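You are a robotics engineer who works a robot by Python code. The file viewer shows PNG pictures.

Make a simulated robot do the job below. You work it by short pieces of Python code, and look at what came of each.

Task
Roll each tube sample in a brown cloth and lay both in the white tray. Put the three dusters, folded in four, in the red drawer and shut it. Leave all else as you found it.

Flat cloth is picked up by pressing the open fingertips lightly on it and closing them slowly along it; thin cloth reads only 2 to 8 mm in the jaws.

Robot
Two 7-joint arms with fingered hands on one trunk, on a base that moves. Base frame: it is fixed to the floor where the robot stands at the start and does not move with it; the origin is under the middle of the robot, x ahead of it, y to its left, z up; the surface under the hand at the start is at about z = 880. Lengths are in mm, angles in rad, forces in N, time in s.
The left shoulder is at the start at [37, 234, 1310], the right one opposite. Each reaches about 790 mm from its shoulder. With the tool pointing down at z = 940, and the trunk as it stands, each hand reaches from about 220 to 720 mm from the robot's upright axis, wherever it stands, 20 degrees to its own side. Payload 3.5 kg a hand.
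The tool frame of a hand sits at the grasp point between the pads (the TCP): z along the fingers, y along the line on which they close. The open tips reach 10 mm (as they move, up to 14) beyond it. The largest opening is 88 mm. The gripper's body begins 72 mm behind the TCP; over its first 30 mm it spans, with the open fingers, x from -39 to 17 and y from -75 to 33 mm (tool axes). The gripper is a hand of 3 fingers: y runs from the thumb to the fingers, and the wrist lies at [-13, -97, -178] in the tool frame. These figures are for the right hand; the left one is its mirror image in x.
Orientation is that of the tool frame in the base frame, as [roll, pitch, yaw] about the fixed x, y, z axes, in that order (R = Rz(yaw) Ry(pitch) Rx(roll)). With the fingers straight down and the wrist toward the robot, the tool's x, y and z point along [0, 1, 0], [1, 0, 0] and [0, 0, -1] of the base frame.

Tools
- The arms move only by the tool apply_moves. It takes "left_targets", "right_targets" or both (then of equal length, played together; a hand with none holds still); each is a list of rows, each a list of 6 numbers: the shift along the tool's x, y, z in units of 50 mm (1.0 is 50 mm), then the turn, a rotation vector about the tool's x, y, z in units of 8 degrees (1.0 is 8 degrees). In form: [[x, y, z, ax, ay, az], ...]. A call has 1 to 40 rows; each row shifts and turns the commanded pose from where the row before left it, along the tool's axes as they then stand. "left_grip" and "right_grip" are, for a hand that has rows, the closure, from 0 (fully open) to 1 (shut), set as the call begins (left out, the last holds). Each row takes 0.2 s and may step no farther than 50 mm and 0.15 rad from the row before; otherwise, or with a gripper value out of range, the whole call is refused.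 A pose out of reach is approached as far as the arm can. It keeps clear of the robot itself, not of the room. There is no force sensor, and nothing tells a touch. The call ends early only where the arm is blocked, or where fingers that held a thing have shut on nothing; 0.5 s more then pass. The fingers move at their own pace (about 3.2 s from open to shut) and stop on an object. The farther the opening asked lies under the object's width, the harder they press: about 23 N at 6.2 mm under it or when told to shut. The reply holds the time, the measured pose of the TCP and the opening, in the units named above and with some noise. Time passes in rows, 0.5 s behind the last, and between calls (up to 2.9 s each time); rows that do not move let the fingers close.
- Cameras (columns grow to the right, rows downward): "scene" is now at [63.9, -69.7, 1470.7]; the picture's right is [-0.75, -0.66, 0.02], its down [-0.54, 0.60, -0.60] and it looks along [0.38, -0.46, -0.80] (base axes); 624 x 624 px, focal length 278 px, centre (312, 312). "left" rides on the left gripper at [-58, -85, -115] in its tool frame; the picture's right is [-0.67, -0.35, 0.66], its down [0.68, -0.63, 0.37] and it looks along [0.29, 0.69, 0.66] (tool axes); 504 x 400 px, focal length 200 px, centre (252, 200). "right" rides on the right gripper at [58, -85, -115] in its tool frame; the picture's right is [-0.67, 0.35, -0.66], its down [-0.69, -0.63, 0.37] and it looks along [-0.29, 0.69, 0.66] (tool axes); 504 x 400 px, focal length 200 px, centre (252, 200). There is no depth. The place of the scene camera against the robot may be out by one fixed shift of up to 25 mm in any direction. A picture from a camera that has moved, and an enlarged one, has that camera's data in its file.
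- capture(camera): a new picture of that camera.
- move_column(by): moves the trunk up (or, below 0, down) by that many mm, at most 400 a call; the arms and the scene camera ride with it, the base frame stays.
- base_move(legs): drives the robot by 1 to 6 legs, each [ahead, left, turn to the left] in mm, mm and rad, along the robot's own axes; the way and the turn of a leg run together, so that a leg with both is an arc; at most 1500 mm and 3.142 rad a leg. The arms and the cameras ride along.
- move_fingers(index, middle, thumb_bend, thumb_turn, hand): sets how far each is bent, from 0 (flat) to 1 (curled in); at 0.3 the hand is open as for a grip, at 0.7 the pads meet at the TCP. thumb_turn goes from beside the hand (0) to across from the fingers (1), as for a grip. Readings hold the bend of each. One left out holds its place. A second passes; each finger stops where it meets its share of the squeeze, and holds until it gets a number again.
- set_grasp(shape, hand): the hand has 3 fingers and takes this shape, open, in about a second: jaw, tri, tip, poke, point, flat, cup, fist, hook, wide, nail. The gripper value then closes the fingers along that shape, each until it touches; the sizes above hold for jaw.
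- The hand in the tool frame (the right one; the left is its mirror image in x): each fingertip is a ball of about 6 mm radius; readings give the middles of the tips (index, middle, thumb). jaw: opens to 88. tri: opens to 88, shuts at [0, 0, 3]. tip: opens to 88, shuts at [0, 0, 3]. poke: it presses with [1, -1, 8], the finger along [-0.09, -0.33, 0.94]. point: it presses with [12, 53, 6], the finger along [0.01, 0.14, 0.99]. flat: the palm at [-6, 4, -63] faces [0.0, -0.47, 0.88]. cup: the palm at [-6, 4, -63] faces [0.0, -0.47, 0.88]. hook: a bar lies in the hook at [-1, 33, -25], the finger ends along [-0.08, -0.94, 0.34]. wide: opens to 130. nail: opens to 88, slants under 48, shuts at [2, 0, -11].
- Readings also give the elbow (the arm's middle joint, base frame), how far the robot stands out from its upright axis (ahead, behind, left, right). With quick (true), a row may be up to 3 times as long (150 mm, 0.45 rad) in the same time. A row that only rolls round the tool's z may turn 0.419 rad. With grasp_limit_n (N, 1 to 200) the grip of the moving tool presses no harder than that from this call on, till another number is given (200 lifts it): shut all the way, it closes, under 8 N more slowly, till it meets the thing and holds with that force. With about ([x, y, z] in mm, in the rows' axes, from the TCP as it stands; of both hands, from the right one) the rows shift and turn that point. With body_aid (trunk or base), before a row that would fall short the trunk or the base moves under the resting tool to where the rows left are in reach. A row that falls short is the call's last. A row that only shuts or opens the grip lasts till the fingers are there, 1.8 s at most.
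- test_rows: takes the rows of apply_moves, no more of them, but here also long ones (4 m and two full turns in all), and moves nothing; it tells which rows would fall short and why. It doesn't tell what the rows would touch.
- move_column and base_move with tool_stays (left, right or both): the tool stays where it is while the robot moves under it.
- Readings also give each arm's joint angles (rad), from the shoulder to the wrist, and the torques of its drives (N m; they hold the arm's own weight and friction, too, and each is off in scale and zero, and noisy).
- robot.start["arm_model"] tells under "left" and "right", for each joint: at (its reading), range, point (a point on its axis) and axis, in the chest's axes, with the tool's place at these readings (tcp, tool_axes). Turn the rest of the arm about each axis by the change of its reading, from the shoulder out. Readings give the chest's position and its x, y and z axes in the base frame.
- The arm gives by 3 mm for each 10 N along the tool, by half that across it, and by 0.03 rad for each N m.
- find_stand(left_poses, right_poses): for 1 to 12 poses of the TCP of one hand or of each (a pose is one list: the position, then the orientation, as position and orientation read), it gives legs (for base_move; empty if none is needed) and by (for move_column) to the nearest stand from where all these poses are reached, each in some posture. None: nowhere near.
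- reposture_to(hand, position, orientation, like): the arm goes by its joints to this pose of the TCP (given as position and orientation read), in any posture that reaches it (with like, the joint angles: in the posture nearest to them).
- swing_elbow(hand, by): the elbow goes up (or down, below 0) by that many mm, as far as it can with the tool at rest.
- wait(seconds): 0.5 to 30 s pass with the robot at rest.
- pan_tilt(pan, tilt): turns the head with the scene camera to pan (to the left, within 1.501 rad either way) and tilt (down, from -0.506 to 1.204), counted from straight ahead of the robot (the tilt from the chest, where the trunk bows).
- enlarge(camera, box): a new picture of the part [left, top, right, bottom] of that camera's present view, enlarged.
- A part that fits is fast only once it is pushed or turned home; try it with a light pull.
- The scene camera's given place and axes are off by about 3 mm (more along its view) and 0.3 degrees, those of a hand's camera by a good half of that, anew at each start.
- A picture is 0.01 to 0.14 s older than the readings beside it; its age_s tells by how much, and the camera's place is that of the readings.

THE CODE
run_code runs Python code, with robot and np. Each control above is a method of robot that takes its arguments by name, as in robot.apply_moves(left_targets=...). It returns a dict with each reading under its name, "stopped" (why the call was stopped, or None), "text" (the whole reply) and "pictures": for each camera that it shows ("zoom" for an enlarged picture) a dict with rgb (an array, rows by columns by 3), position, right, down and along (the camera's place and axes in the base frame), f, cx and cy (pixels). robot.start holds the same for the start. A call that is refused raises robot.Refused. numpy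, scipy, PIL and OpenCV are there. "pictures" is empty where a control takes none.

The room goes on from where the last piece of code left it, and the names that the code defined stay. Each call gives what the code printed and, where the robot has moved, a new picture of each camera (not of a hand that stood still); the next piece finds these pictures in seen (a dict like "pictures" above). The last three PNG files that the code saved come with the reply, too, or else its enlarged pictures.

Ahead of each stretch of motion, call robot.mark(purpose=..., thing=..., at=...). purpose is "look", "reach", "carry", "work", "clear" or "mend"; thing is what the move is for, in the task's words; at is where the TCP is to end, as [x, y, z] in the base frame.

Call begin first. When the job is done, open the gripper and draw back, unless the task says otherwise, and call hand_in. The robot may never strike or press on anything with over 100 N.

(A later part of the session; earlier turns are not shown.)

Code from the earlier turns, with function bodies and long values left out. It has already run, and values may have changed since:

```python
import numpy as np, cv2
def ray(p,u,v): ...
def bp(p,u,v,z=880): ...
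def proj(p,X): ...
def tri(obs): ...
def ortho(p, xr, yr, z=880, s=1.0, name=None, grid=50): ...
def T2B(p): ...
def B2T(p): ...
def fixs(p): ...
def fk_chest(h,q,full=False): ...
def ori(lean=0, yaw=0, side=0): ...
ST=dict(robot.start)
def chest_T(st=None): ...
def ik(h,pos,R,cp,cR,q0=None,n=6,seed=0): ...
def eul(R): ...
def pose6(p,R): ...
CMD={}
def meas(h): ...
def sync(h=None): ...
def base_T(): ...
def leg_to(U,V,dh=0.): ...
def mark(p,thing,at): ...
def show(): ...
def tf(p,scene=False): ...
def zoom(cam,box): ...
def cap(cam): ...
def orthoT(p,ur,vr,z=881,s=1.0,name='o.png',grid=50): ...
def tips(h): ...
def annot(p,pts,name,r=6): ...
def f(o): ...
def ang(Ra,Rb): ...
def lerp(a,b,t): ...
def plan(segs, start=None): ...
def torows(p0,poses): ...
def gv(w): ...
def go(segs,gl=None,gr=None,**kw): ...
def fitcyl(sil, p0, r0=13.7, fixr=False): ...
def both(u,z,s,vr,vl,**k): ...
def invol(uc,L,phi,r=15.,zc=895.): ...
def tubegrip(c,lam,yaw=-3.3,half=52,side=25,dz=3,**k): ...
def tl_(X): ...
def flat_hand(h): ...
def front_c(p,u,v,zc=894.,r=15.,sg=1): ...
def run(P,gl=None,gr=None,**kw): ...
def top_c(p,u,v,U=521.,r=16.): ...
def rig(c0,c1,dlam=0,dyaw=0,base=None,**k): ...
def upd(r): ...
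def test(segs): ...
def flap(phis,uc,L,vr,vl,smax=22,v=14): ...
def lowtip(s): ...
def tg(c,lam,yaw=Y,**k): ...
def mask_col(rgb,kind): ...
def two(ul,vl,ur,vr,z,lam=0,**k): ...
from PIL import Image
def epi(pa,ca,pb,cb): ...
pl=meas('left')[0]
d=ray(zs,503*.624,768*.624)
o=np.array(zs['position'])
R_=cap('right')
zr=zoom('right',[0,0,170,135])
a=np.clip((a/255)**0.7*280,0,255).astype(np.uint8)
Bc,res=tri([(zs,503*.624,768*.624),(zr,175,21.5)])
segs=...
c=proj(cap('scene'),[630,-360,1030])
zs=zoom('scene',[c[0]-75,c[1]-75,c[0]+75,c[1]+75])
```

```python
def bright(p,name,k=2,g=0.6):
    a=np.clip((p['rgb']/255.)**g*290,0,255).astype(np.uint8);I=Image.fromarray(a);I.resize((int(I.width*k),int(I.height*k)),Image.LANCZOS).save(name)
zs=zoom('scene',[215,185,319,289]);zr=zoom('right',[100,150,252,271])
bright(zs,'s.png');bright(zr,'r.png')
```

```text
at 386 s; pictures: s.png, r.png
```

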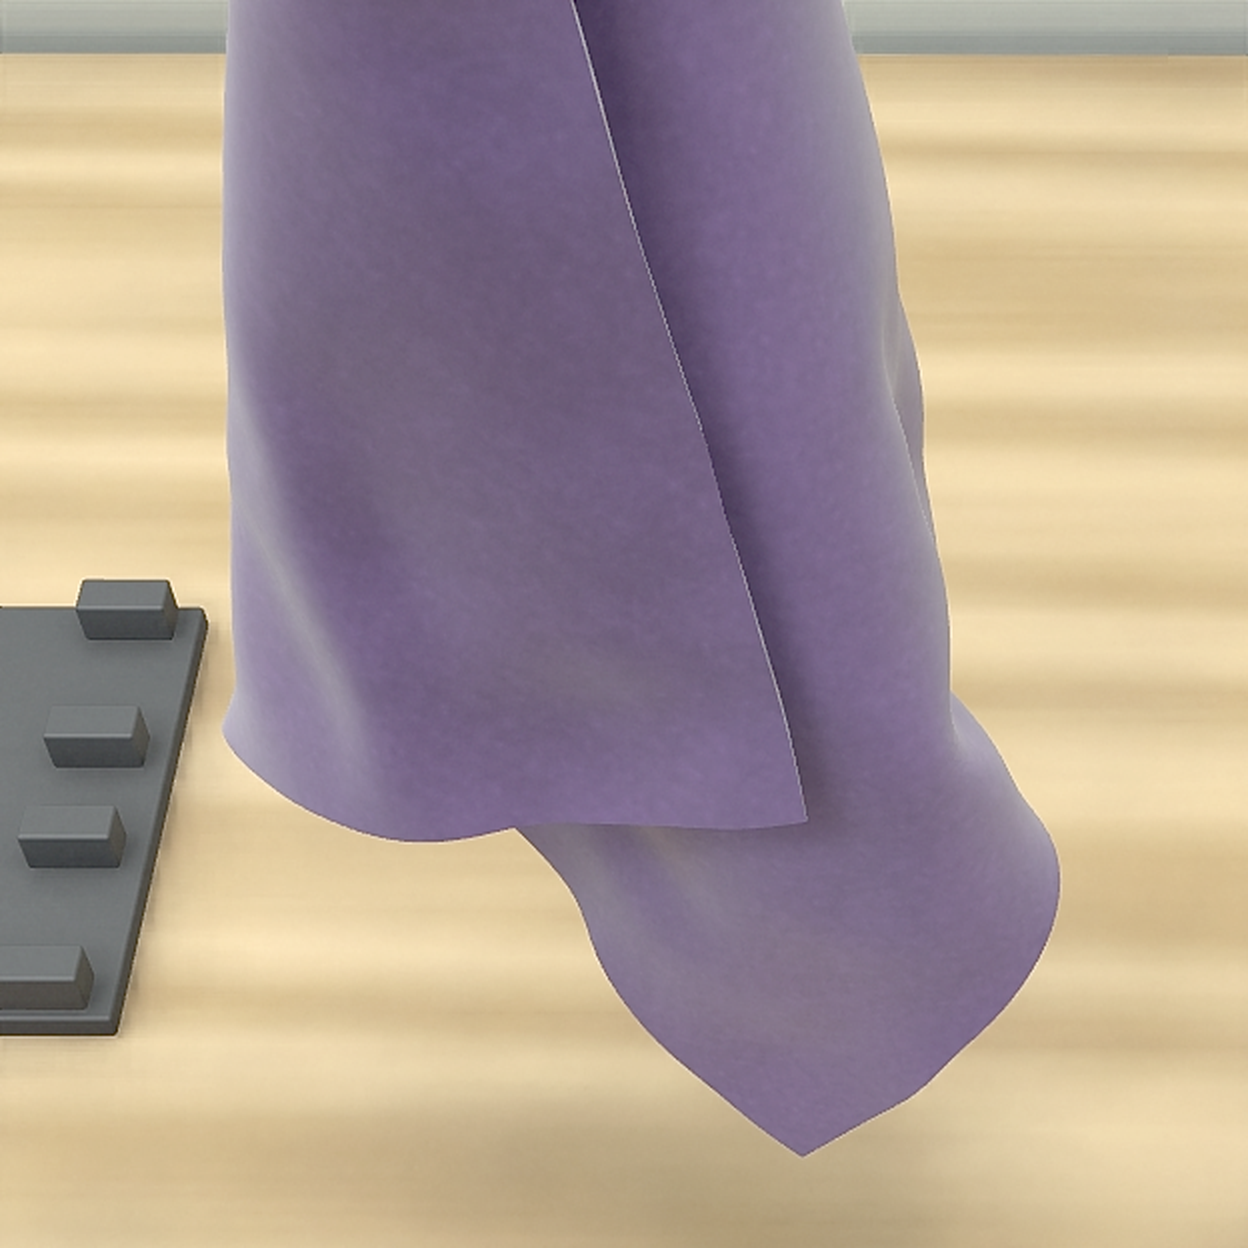

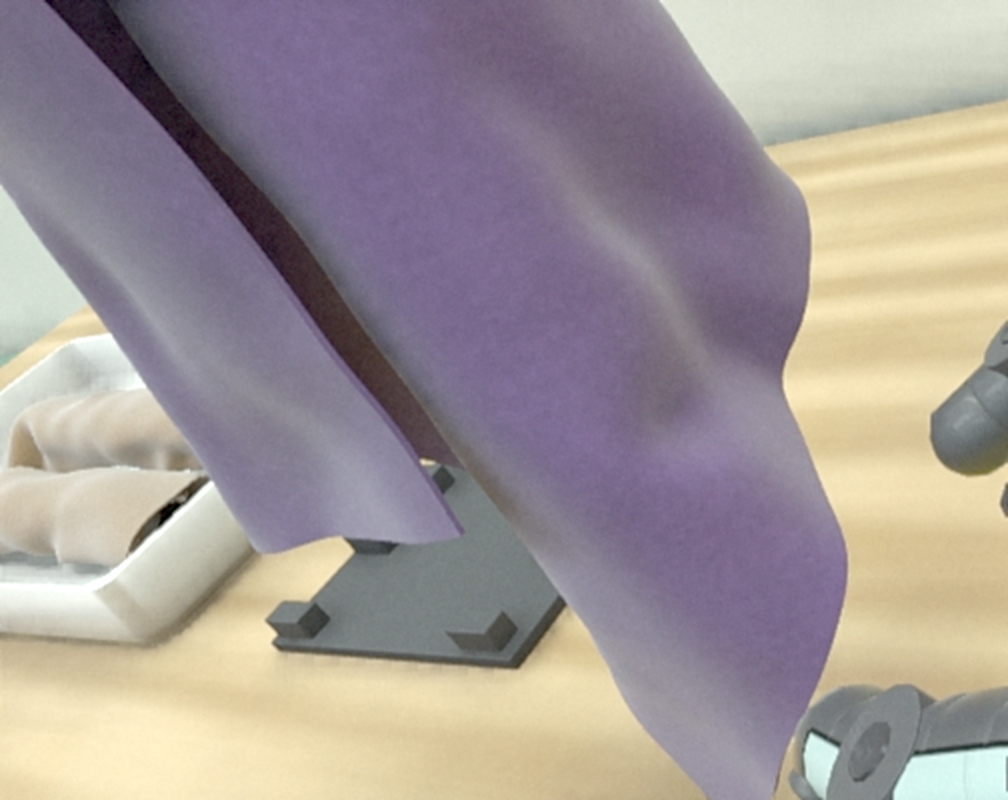

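```python
print('B',tri([(zs,807/2,820/2),(zr,463/2,534/2)]))
print('AB');epi(zs,np.array([(797,760),(785,705),(750,590),(710,460),(650,270)])/2,zr,np.array([(463,534),(440,495),(405,440),(350,375),(290,295),(230,210),(160,125),(100,55),(45,0)])/2)
print('BC');epi(zs,np.array([(740,829),(640,825),(520,827),(420,841)])/2,zr,np.array([(463,534),(440,541),(390,543),(340,537),(300,545),(265,553)])/2)
# silhouette of the fold behind, as seen by the right camera: where its rays cross V=-350..-380
for (u,v) in [(460,462),(400,385),(520,530)]:
    d=ray(zr,u/2,v/2);o=np.array(zr['position']);print([ (o+d*(V-o[1])/d[1]).round(0) for V in(-370,-355,-340)])
for (u,v) in [(950,700),(930,540),(1058,880)]:
    d=ray(zs,u/2,v/2);o=np.array(zs['position']);print([ (o+d*(U-o[0])/d[0]).round(0) for U in(630,650,670)])
print(zr['position'])
```

```text
B (array([ 604.47, -367.2 , 1013.32]), array([0.02, 0.02]))
AB
[ 606.69 -366.45 1024.76] 0.01
[ 608.16 -365.4  1035.33] 0.08
[ 610.7  -361.83 1057.03] 0.09
[ 614.07 -357.93 1079.62] 0.08
[ 616.89 -352.16 1109.5 ] 1.26
BC
[ 586.74 -359.02 1029.34] 0.0
[ 598.1  -340.66 1018.57] 0.0
[ 606.75 -318.52 1009.19] 0.0
[ 605.69 -301.48 1007.15] 0.15
[array([ 610., -370., 1024.]), array([ 619., -355., 1016.]), array([ 627., -340., 1009.])]
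[array([ 611., -370., 1040.]), array([ 619., -355., 1034.]), array([ 628., -340., 1028.])]
[array([ 611., -370., 1007.]), array([ 620., -355.,  999.]), array([ 628., -340.,  990.])]
[array([ 630., -390., 1016.]), array([ 650., -388.,  997.]), array([ 670., -387.,  978.])]
[array([ 630., -389., 1050.]), array([ 650., -387., 1033.]), array([ 670., -385., 1016.])]
[array([ 630., -407.,  972.]), array([ 650., -406.,  951.]), array([ 670., -405.,  930.])]
[ 505.6  -557.45 1116.1 ]
at 386 s; pictures: none, as the robot has not moved
```

```python
RB=ori(0,-28,68)
mark('reach','purple duster',(591,-346,1030))
segs=[dict(R=((588,-410,1030),RB),v=25),dict(R=((591,-378,1030),RB),v=12)]
go(segs);print(tips('right'))
zs=zoom('scene',[235,195,339,299]);zr=zoom('right',[160,160,312,281])
bright(zs,'s.png');bright(zr,'r.png')
```

```text
right at [ 590.53 -378.41 1030.1 ] err [-0.47 -0.41  0.1 ] aerr 0.005 w 33.1 rows 7
[[ 612.32 -384.06 1033.23]
 [ 609.47 -389.59 1020.96]
 [ 571.29 -365.8  1029.96]]
at 388 s; pictures: scene, right, s.png, r.png
```

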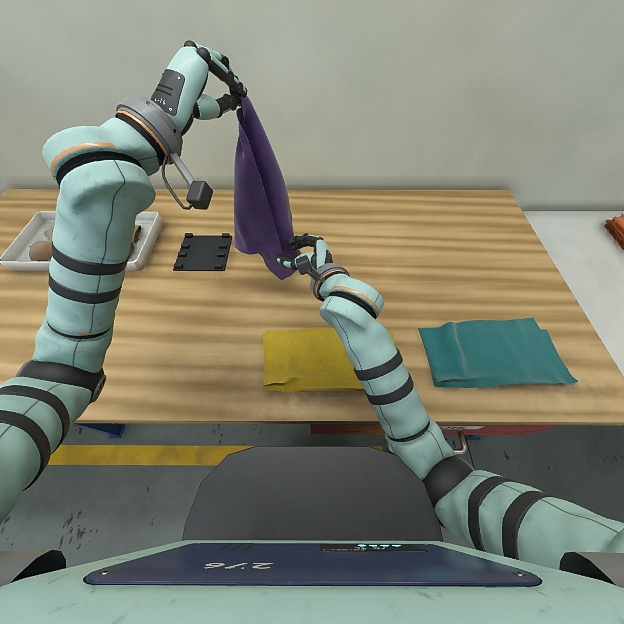

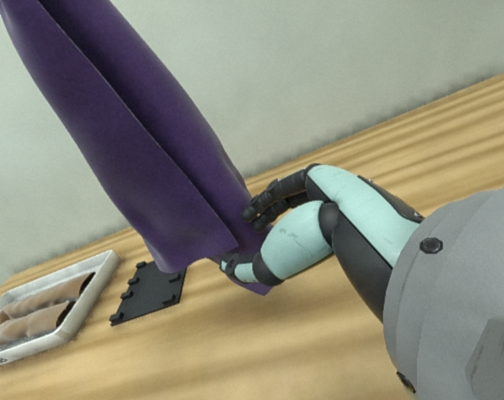

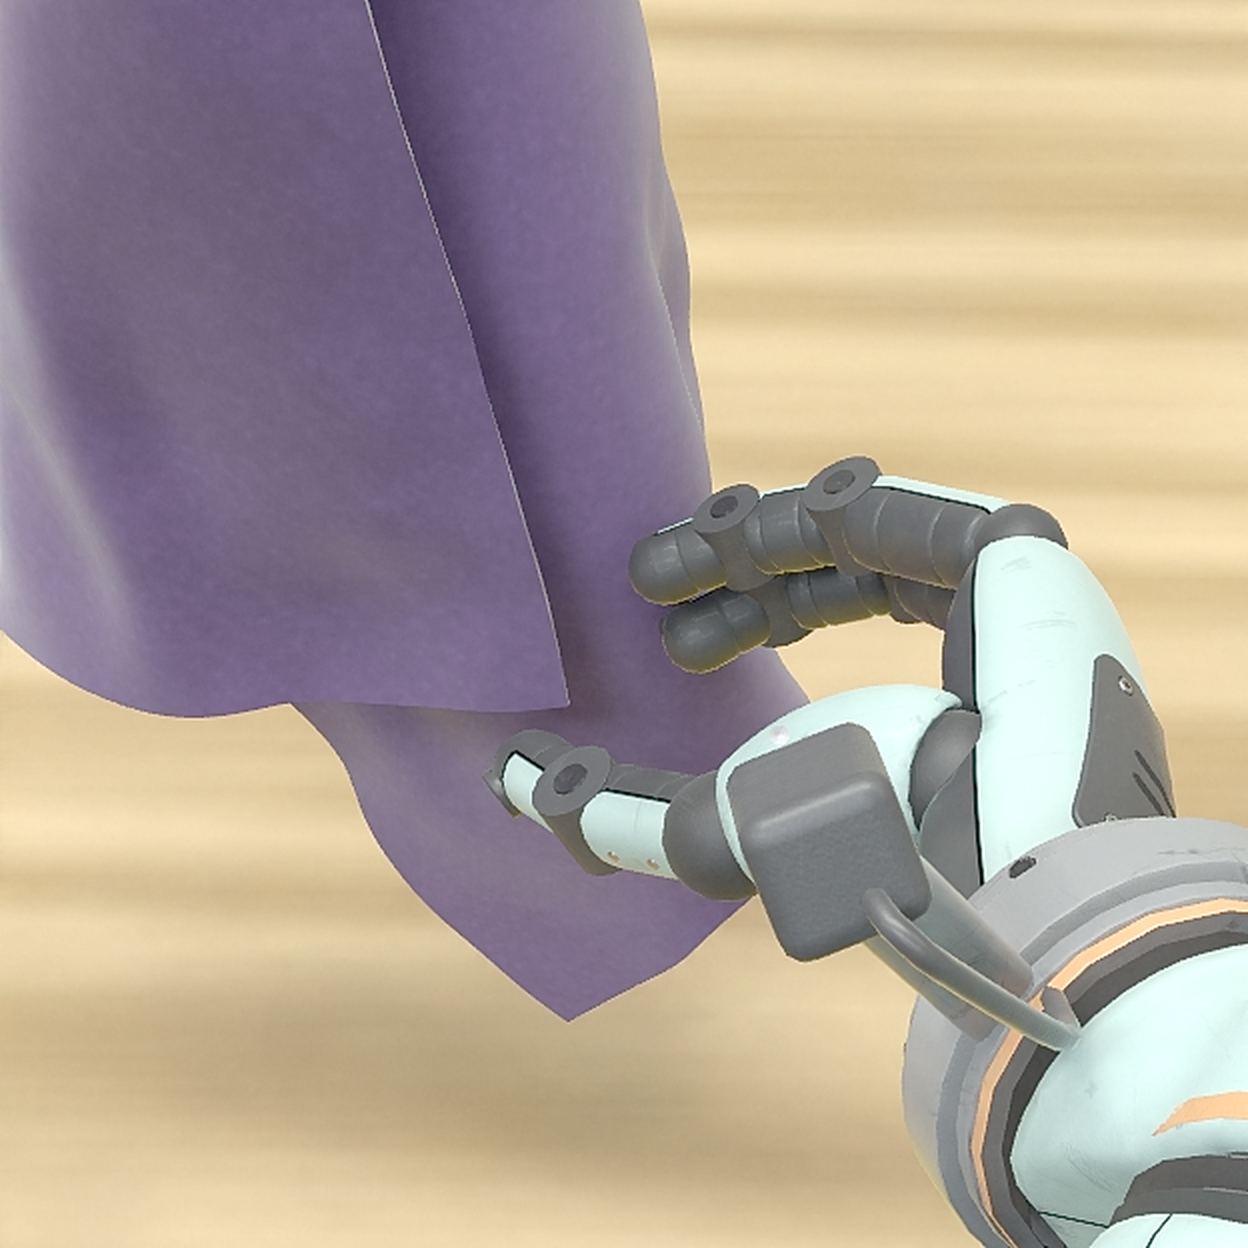

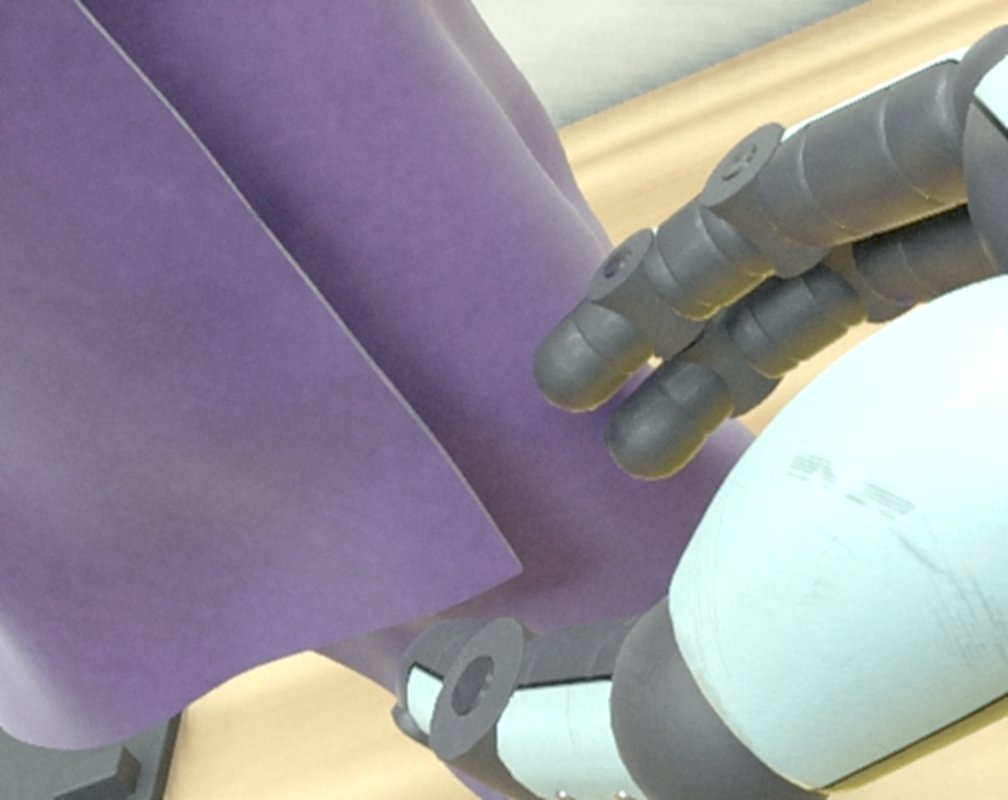

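```python
print('B',tri([(zs,569/2,705/2),(zr,522/2,571/2)]))
print('index',tri([(zs,663/2,569/2),(zr,578/2,366/2)]),'middle',tri([(zs,697/2,637/2),(zr,652/2,435/2)]))
print('AB');epi(zs,np.array([(559,645),(546,590),(522,515)])/2,zr,np.array([(522,571),(495,525),(460,470),(420,418),(370,355),(300,268),(230,185)])/2)
```

```text
B (array([ 607.73, -366.31, 1008.1 ]), array([0.19, 0.19]))
index (array([ 622.07, -382.96, 1025.63]), array([0.32, 0.32])) middle (array([ 622.9 , -387.58, 1009.35]), array([0.25, 0.25]))
AB
[ 609.9  -365.65 1020.03] 0.0
[ 612.14 -364.33 1030.14] 0.01
[ 616.69 -361.29 1042.01] 0.0
at 388 s; pictures: none, as the robot has not moved
```

```python
go([dict(R=((595,-368,1030),RB),v=7),dict(R=((595,-346,1030),RB),v=7)]);print(tips('right'))
zs=zoom('scene',[235,195,339,299]);zr=zoom('right',[160,160,312,281])
bright(zs,'s.png',1.4);bright(zr,'r.png')
```

```text
right at [ 594.95 -346.36 1030.1 ] err [-0.05 -0.36  0.1 ] aerr 0.005 w 33.1 rows 6
[[ 616.75 -352.01 1033.23]
 [ 613.89 -357.54 1020.96]
 [ 575.71 -333.75 1029.96]]
at 390 s; pictures: scene, right, s.png, r.png
```

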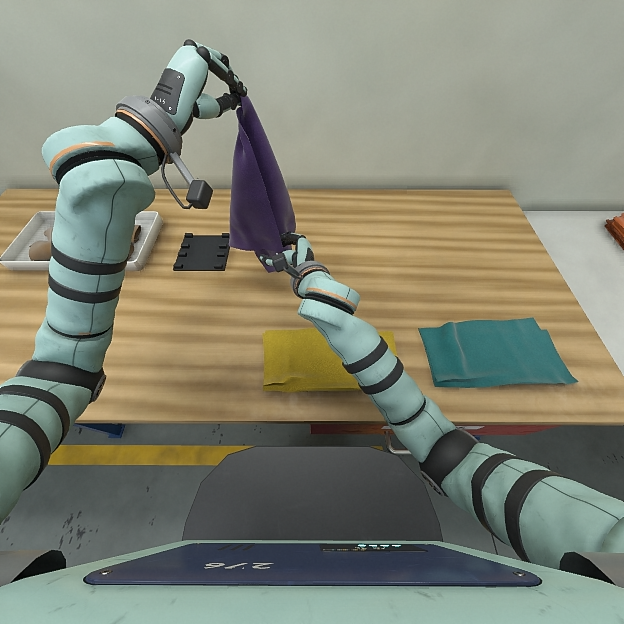

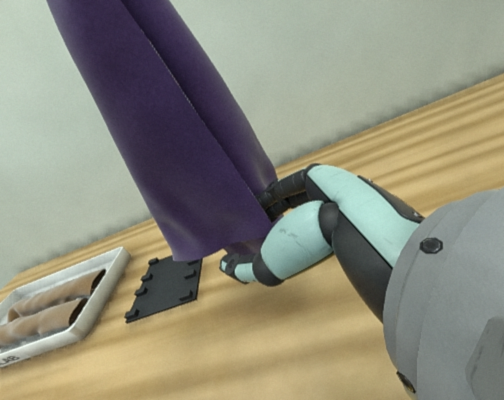

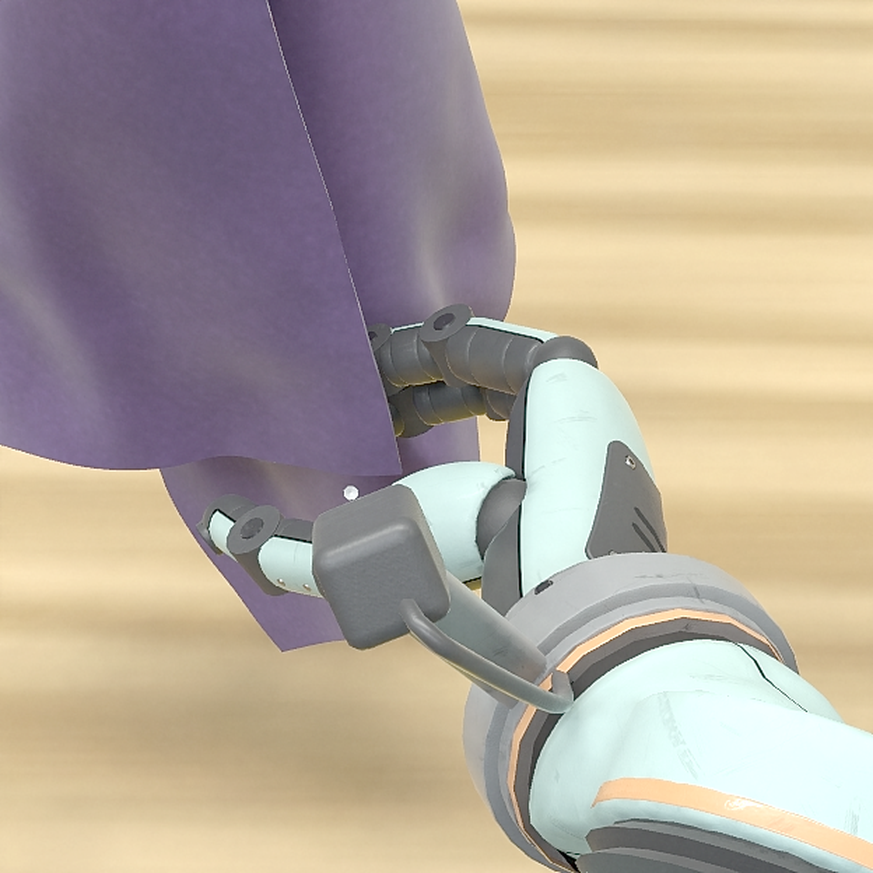

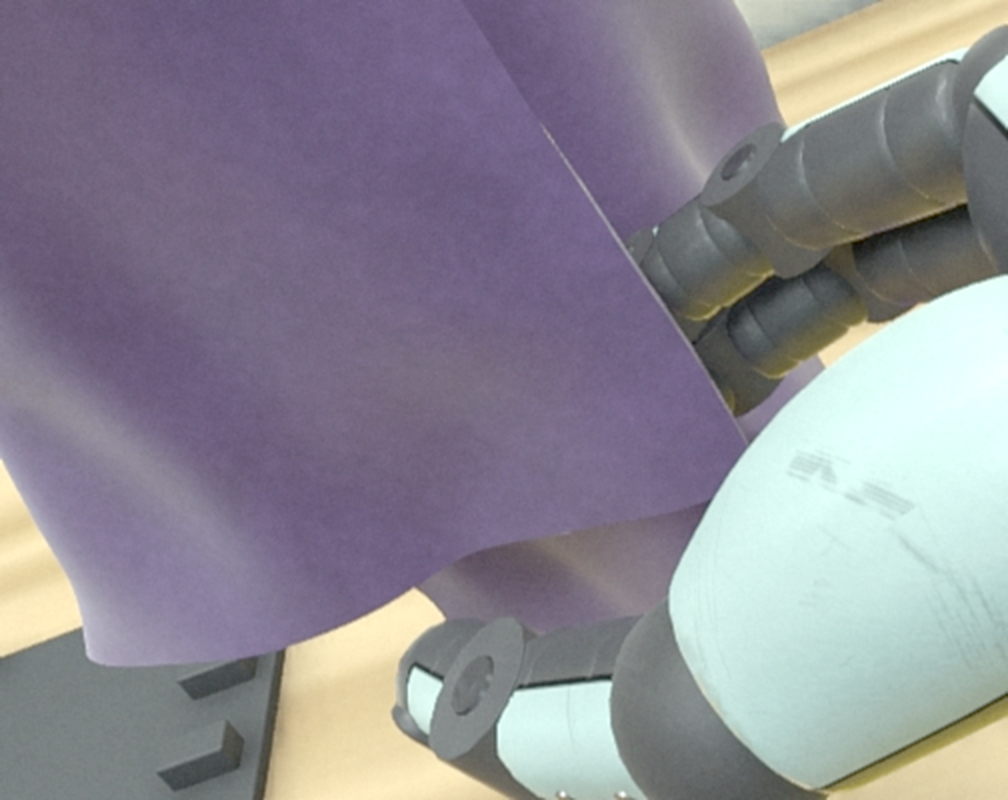

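```python
go([dict(R=((601,-349,1030),RB),n=6),dict(R=((601,-349,1030),RB),n=4)],gr=1.0,grasp_limit_n=12)
print(ST['right_fingertips'],ST['right_bend'])
zr=zoom('right',[160,160,312,281]);bright(zr,'r.png')
```

```text
right at [ 600.43 -349.52 1030.2 ] err [-0.57 -0.52  0.2 ] aerr 0.005 w 0.0 rows 10
[[4.6, 0.1, 2.8], [-7.9, -0.4, 3.8], [-0.6, -6.8, 3.0]] [0.71, 0.71, 0.7, 1.0]
at 392 s; pictures: scene, right, r.png
```

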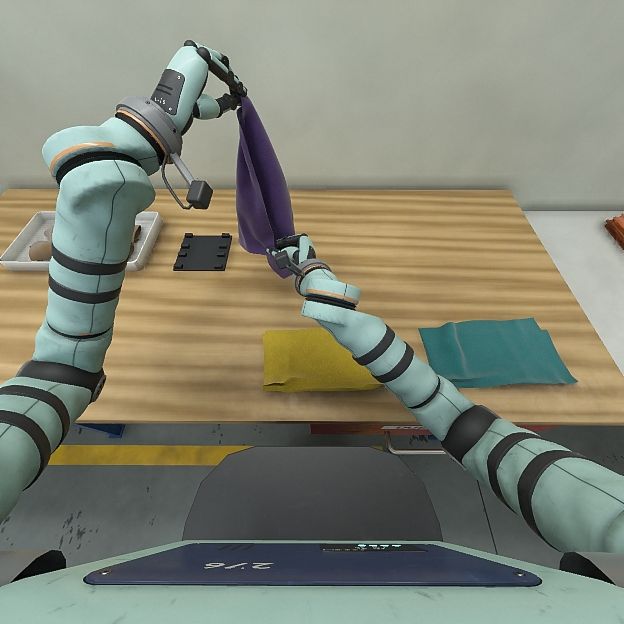

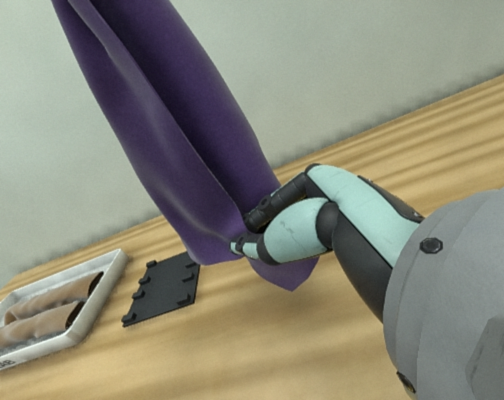

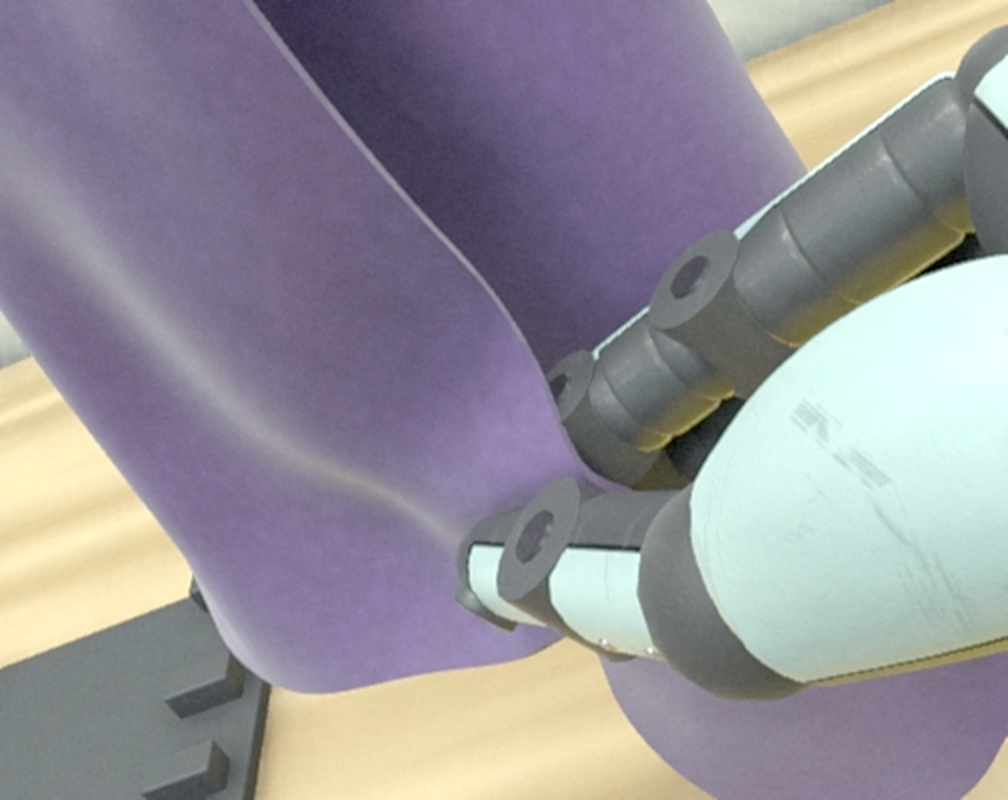

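```python
pL0=CMD['left'][0].copy();pR0=CMD['right'][0].copy();RL0=CMD['left'][1].copy();RR0=CMD['right'][1].copy()
pL1=np.array([605,-315,1205.]);pR1=np.array([605,-550,1205.]);RL1=ori(48,0);RR1=ori(48,0,-10)
segs=[]
d0=(pR0-pL0)/np.linalg.norm(pR0-pL0);d1=np.array([0,-1,0.]);om=np.arccos(d0@d1)
N=16
for i in range(1,N+1):
    t=i/N
    d=(np.sin((1-t)*om)*d0+np.sin(t*om)*d1)/np.sin(om)
    l=239-4*t-10*np.sin(np.pi*t)
    pL=pL0+(pL1-pL0)*np.array([t,t,t**2.5])
    segs.append(dict(L=(pL,lerp((pL0,RL0),(pL1,RL1),t)[1]),R=(pL+l*d,lerp((pR0,RR0),(pR1,RR1),t)[1])))
for s_ in segs[::3]: print(s_['L'][0].round(),s_['R'][0].round(),s_['R'][1][:,2])
print(np.degrees(ang(RR0,RR1)))
test(segs)
```

```text
[ 638. -329. 1265.] [ 600. -370. 1035.] [ 0.45  0.78 -0.43]
[ 631. -326. 1263.] [ 597. -427. 1058.] [ 0.51  0.63 -0.58]
[ 625. -323. 1257.] [ 597. -475. 1091.] [ 0.57  0.45 -0.69]
[ 618. -321. 1246.] [ 598. -513. 1128.] [ 0.63  0.24 -0.74]
[ 612. -318. 1229.] [ 601. -539. 1167.] [ 0.69  0.03 -0.73]
[ 605. -315. 1205.] [ 605. -550. 1205.] [ 0.73 -0.17 -0.66]
82.68167041662406
['every row is in reach']
at 394 s; pictures: scene
```

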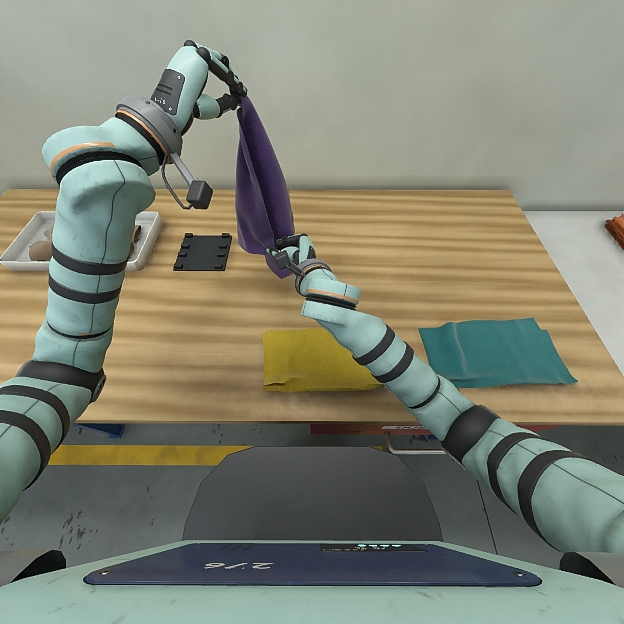

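```python
mark('work','purple duster',(605,-432,1205))
go(segs);show();print(ST['left_fingertips'],ST['right_fingertips'])
zs=zoom('scene',[192,80,432,320]);bright(zs,'s.png',1.6,0.75)
```

```text
left at [ 604.6  -315.96 1205.9 ] err [-0.4  -0.96  0.9 ] aerr 0.004 w 0.0 rows 16
right at [ 604.42 -551.53 1204.2 ] err [-0.58 -1.53 -0.8 ] aerr 0.003 w 0.0 rows 16
base [  91.09 -432.29    0.  ] chest [  79.45 -430.07 1241.6 ] bow 3.1 t 398.1 out [530.0, 260.0, 340.0, 400.0]
left [ 604.6  -315.96 1205.9 ] z [ 0.74  0.   -0.67] y [0.67 0.   0.74] w 0.0 q [ 0.68  0.21 -0.34  2.28  0.24 -1.77  1.04] elb [ 326.56 -161.72 1018.  ]
right [ 604.42 -551.53 1204.2 ] z [ 0.73 -0.18 -0.66] y [0.67 0.   0.74] w 0.0 q [ 0.87  0.5  -0.61  2.26  0.4  -2.1   1.5 ] elb [ 368.67 -760.71 1082.  ]
[[-4.1, 3.7, 4.2], [7.1, 0.6, 3.8], [0.4, -4.9, 3.1]] [[5.2, 0.9, 2.7], [-8.6, -0.6, 3.9], [-0.9, -6.1, 2.6]]
at 398 s; pictures: scene, right, left, s.png
```

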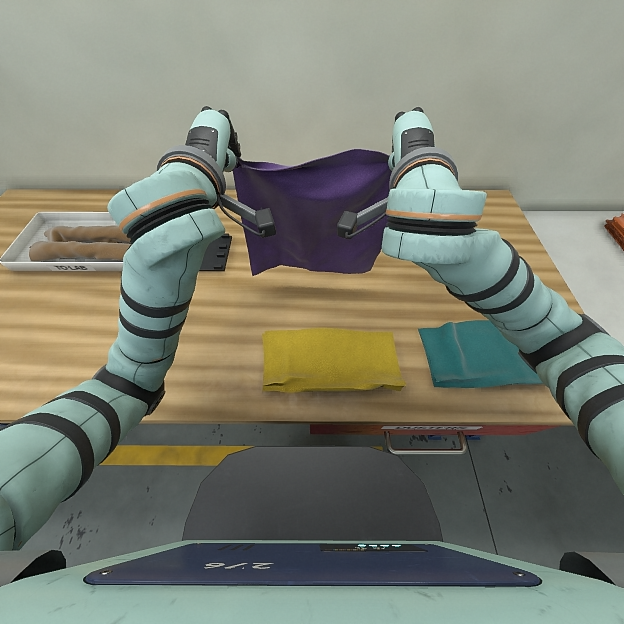

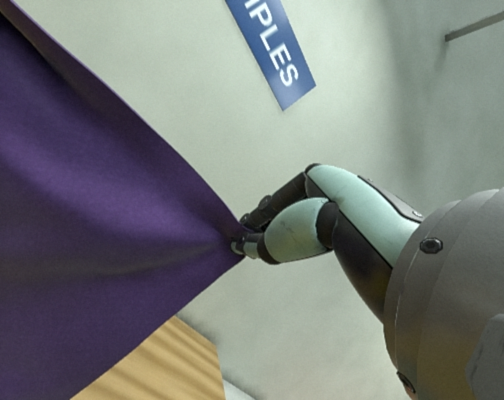

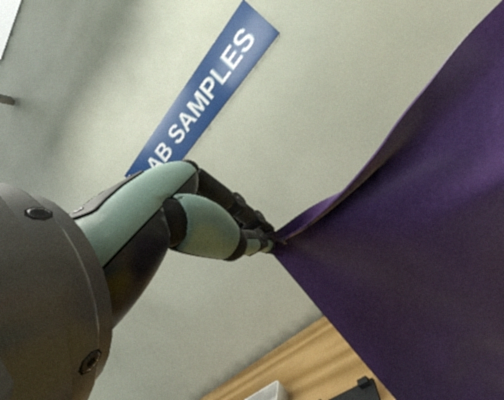

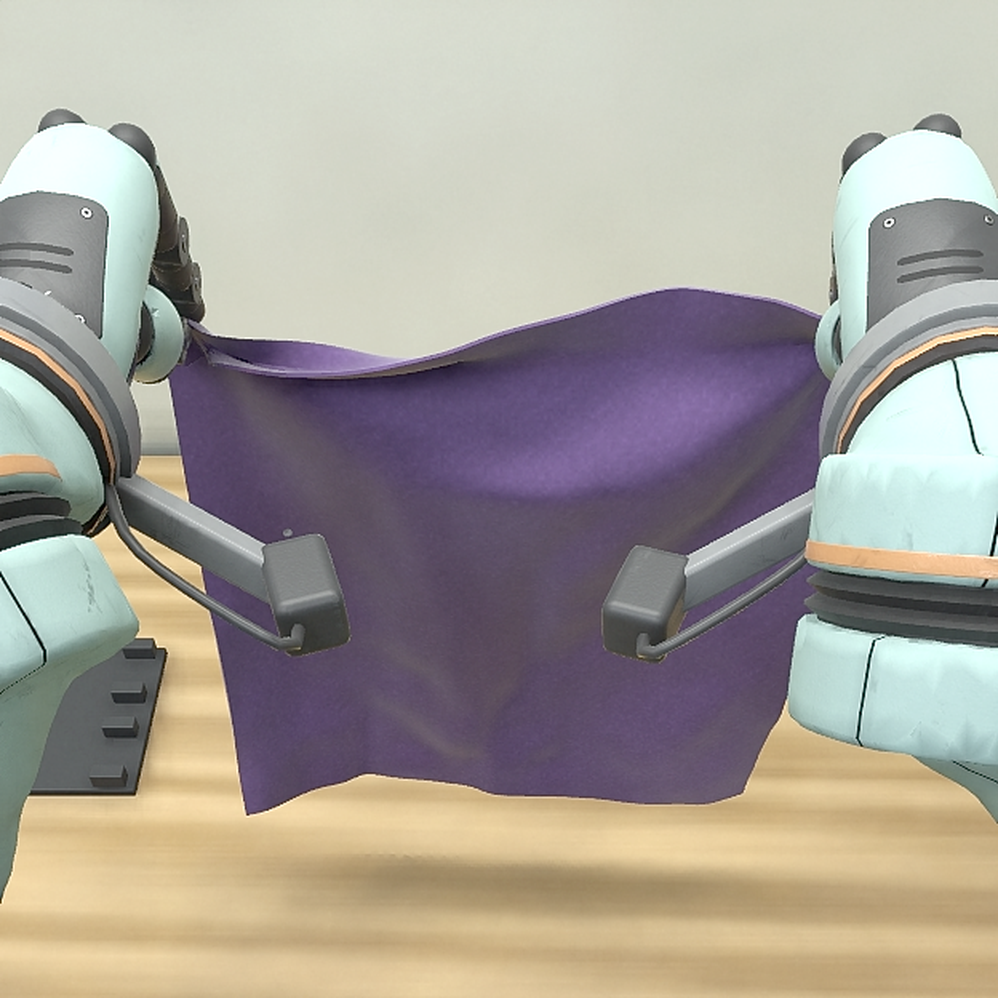

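```python
mark('carry','purple duster',(405,-150,1205))
upd(robot.base_move(legs=[leg_to(-110,-145)]));sync();show();print(ST['left_fingertips'],ST['right_fingertips'])
zs=zoom('scene',[192,80,432,320]);bright(zs,'s.png',1.6,0.75)
```

```text
base [-104.46 -137.15    0.  ] chest [-117.73 -138.54 1241.6 ] bow 3.1 t 401.2 out [530.0, 260.0, 340.0, 400.0]
left [ 407.86  -26.41 1205.6 ] z [ 0.74 -0.   -0.67] y [ 0.67 -0.    0.74] w 0.0 q [ 0.68  0.21 -0.34  2.28  0.24 -1.77  1.04] elb [ 130.85  128.76 1017.9 ]
right [ 407.07 -262.1  1204.7 ] z [ 0.73 -0.18 -0.66] y [ 0.67 -0.    0.74] w 0.0 q [ 0.88  0.5  -0.61  2.25  0.41 -2.1   1.5 ] elb [ 171.09 -470.93 1082.  ]
[[-4.1, 3.7, 4.2], [7.1, 0.6, 3.8], [0.4, -4.9, 3.1]] [[5.2, 0.9, 2.7], [-8.6, -0.6, 3.9], [-0.9, -6.1, 2.6]]
at 401 s; pictures: scene, right, left, s.png
```

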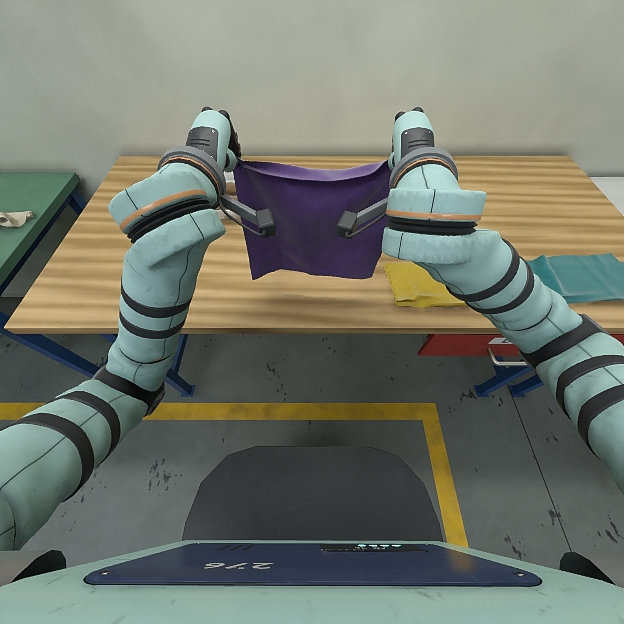

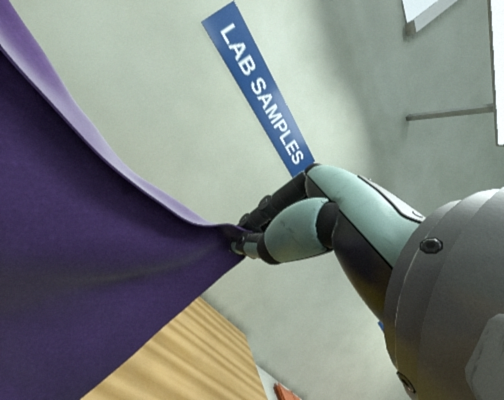

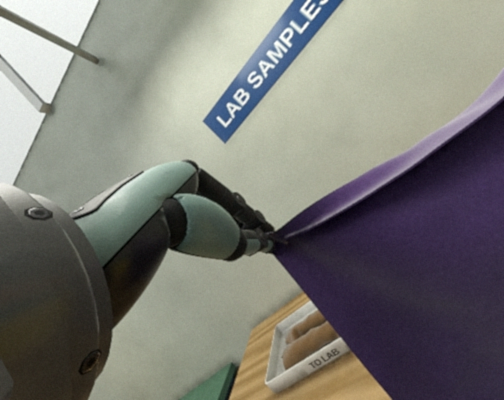

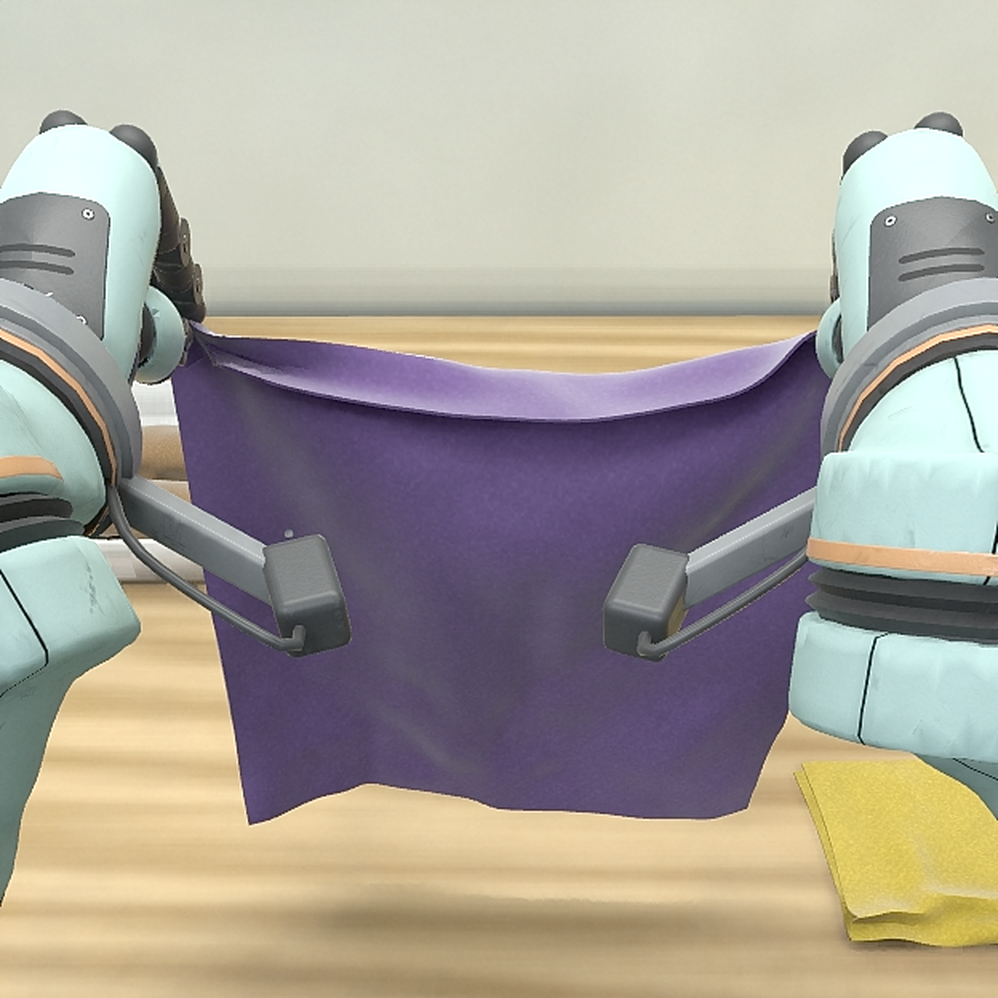

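```python
for (u,v) in [(248,823),(746,806),(370,783),(500,808)]:
    d=ray(zs,u/1.6,v/1.6);o=np.array(zs['position']);print([(o+d*(U-o[0])/d[0]).round(0) for U in(390,410)])
def pp(u,z,lam,vl=-20,vr=-264,sd=-8,**k): return dict(L=((u,vl,z),ori(lam,0)),R=((u,vr,z),ori(lam,0,sd)),**k)
segs=[pp(385,1170,43,-22,-264,v=20),pp(392,1148,40,v=14),pp(440,1125,36,v=16),pp(500,1085,30,v=16)]
test(segs+[pp(560,1030,22),pp(575,1000,18),pp(500,980,22),pp(430,930,28),pp(415,900,30)])
```

```text
[array([390.,  -9., 959.]), array([410.,  -3., 935.])]
[array([ 390., -262.,  972.]), array([ 410., -268.,  949.])]
[array([390., -75., 990.]), array([410., -71., 967.])]
[array([ 390., -138.,  971.]), array([ 410., -138.,  947.])]
['every row is in reach']
at 404 s; pictures: scene
```

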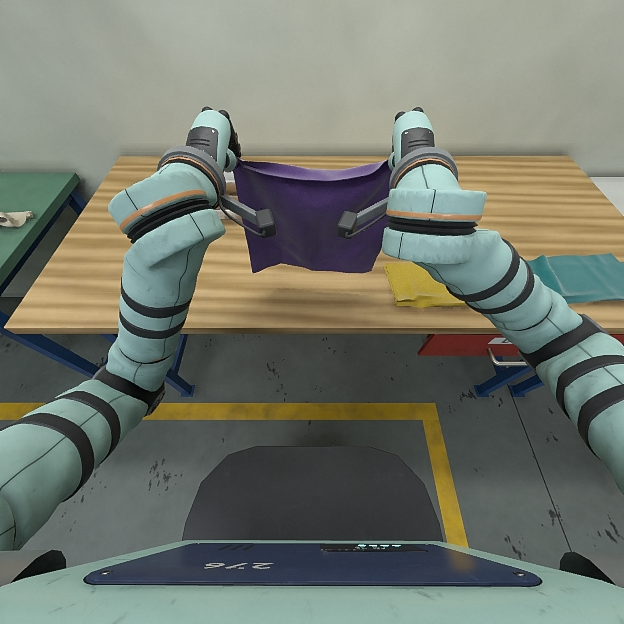

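```python
mark('work','purple duster',(570,-142,1005))
segs=[pp(382,1160,42,-21,-264,v=18),pp(395,1142,40,v=10),pp(440,1124,36,v=14),pp(500,1085,30,v=16)]
go(segs);print(ST['left_fingertips'],ST['right_fingertips'])
zs=zoom('scene',[202,130,422,350]);bright(zs,'s.png',1.6,0.75)
```

```text
left at [ 500.16  -20.5  1083.9 ] err [ 0.16 -0.5  -1.1 ] aerr 0.004 w 0.0 rows 15
right at [ 500.6  -263.64 1085.1 ] err [0.6  0.36 0.1 ] aerr 0.008 w 0.0 rows 15
[[-5.7, 3.2, 3.8], [7.1, 0.6, 3.8], [0.4, -4.9, 3.1]] [[5.2, 0.9, 2.7], [-8.6, -0.6, 3.9], [-0.9, -6.1, 2.6]]
at 409 s; pictures: scene, right, left, s.png
```

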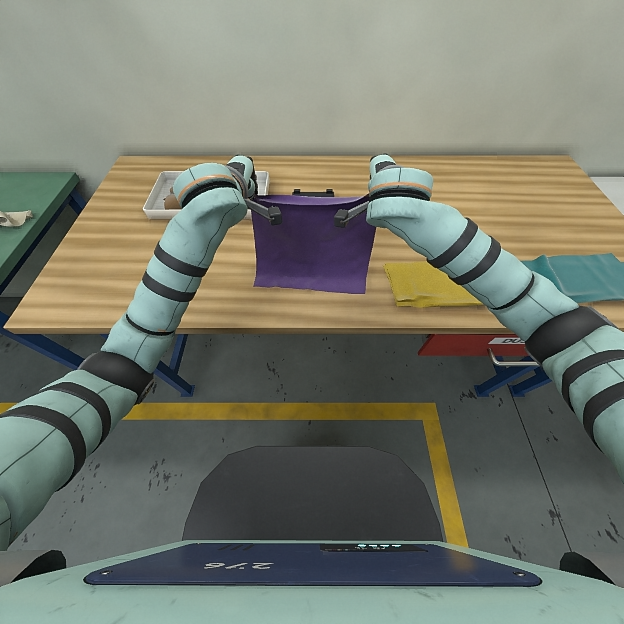

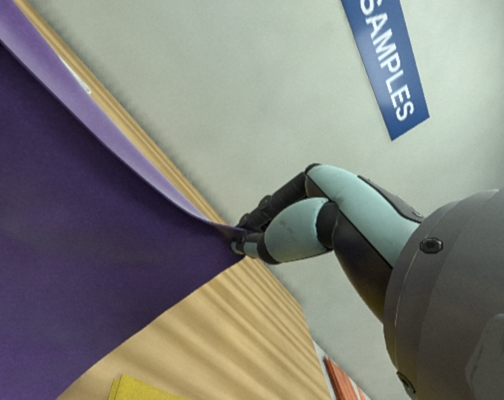

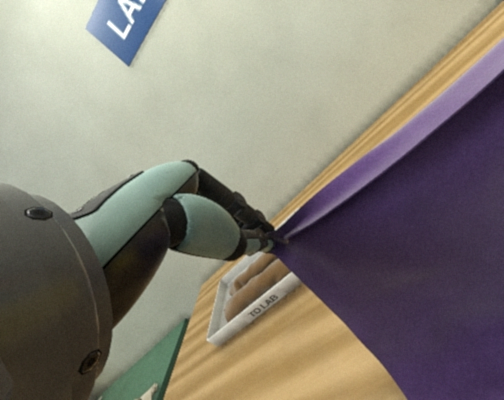

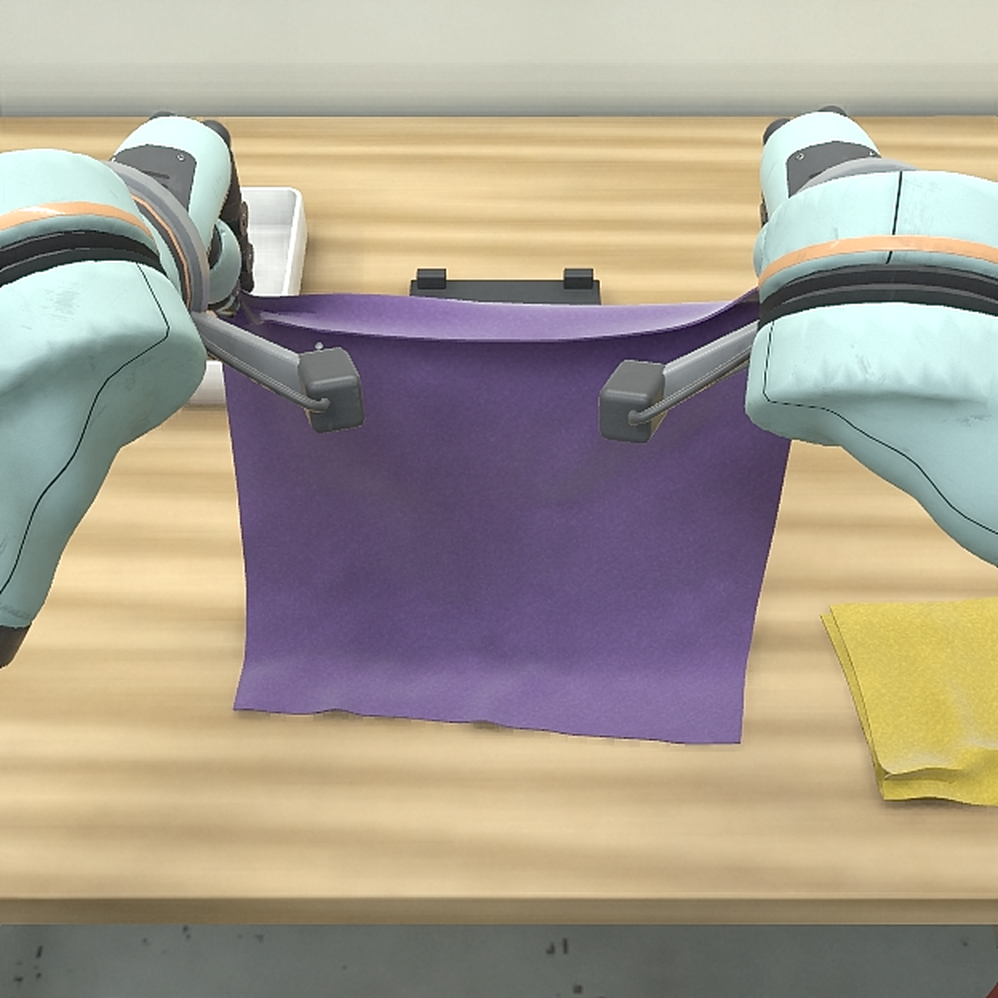

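```python
BL=bp(zs,233/1.6,709/1.6,882);BR=bp(zs,741/1.6,742/1.6,882);print(BL,BR,np.linalg.norm(BL-BR))
zl=zoom('left',[220,180,340,275]);zr=zoom('right',[165,180,285,275]);bright(zl,'l.png',1.8);bright(zr,'r.png',1.8)
```

```text
[427.04   4.86 882.  ] [ 404.98 -264.78  882.  ] 270.53676689792593
at 409 s; pictures: l.png, r.png
```

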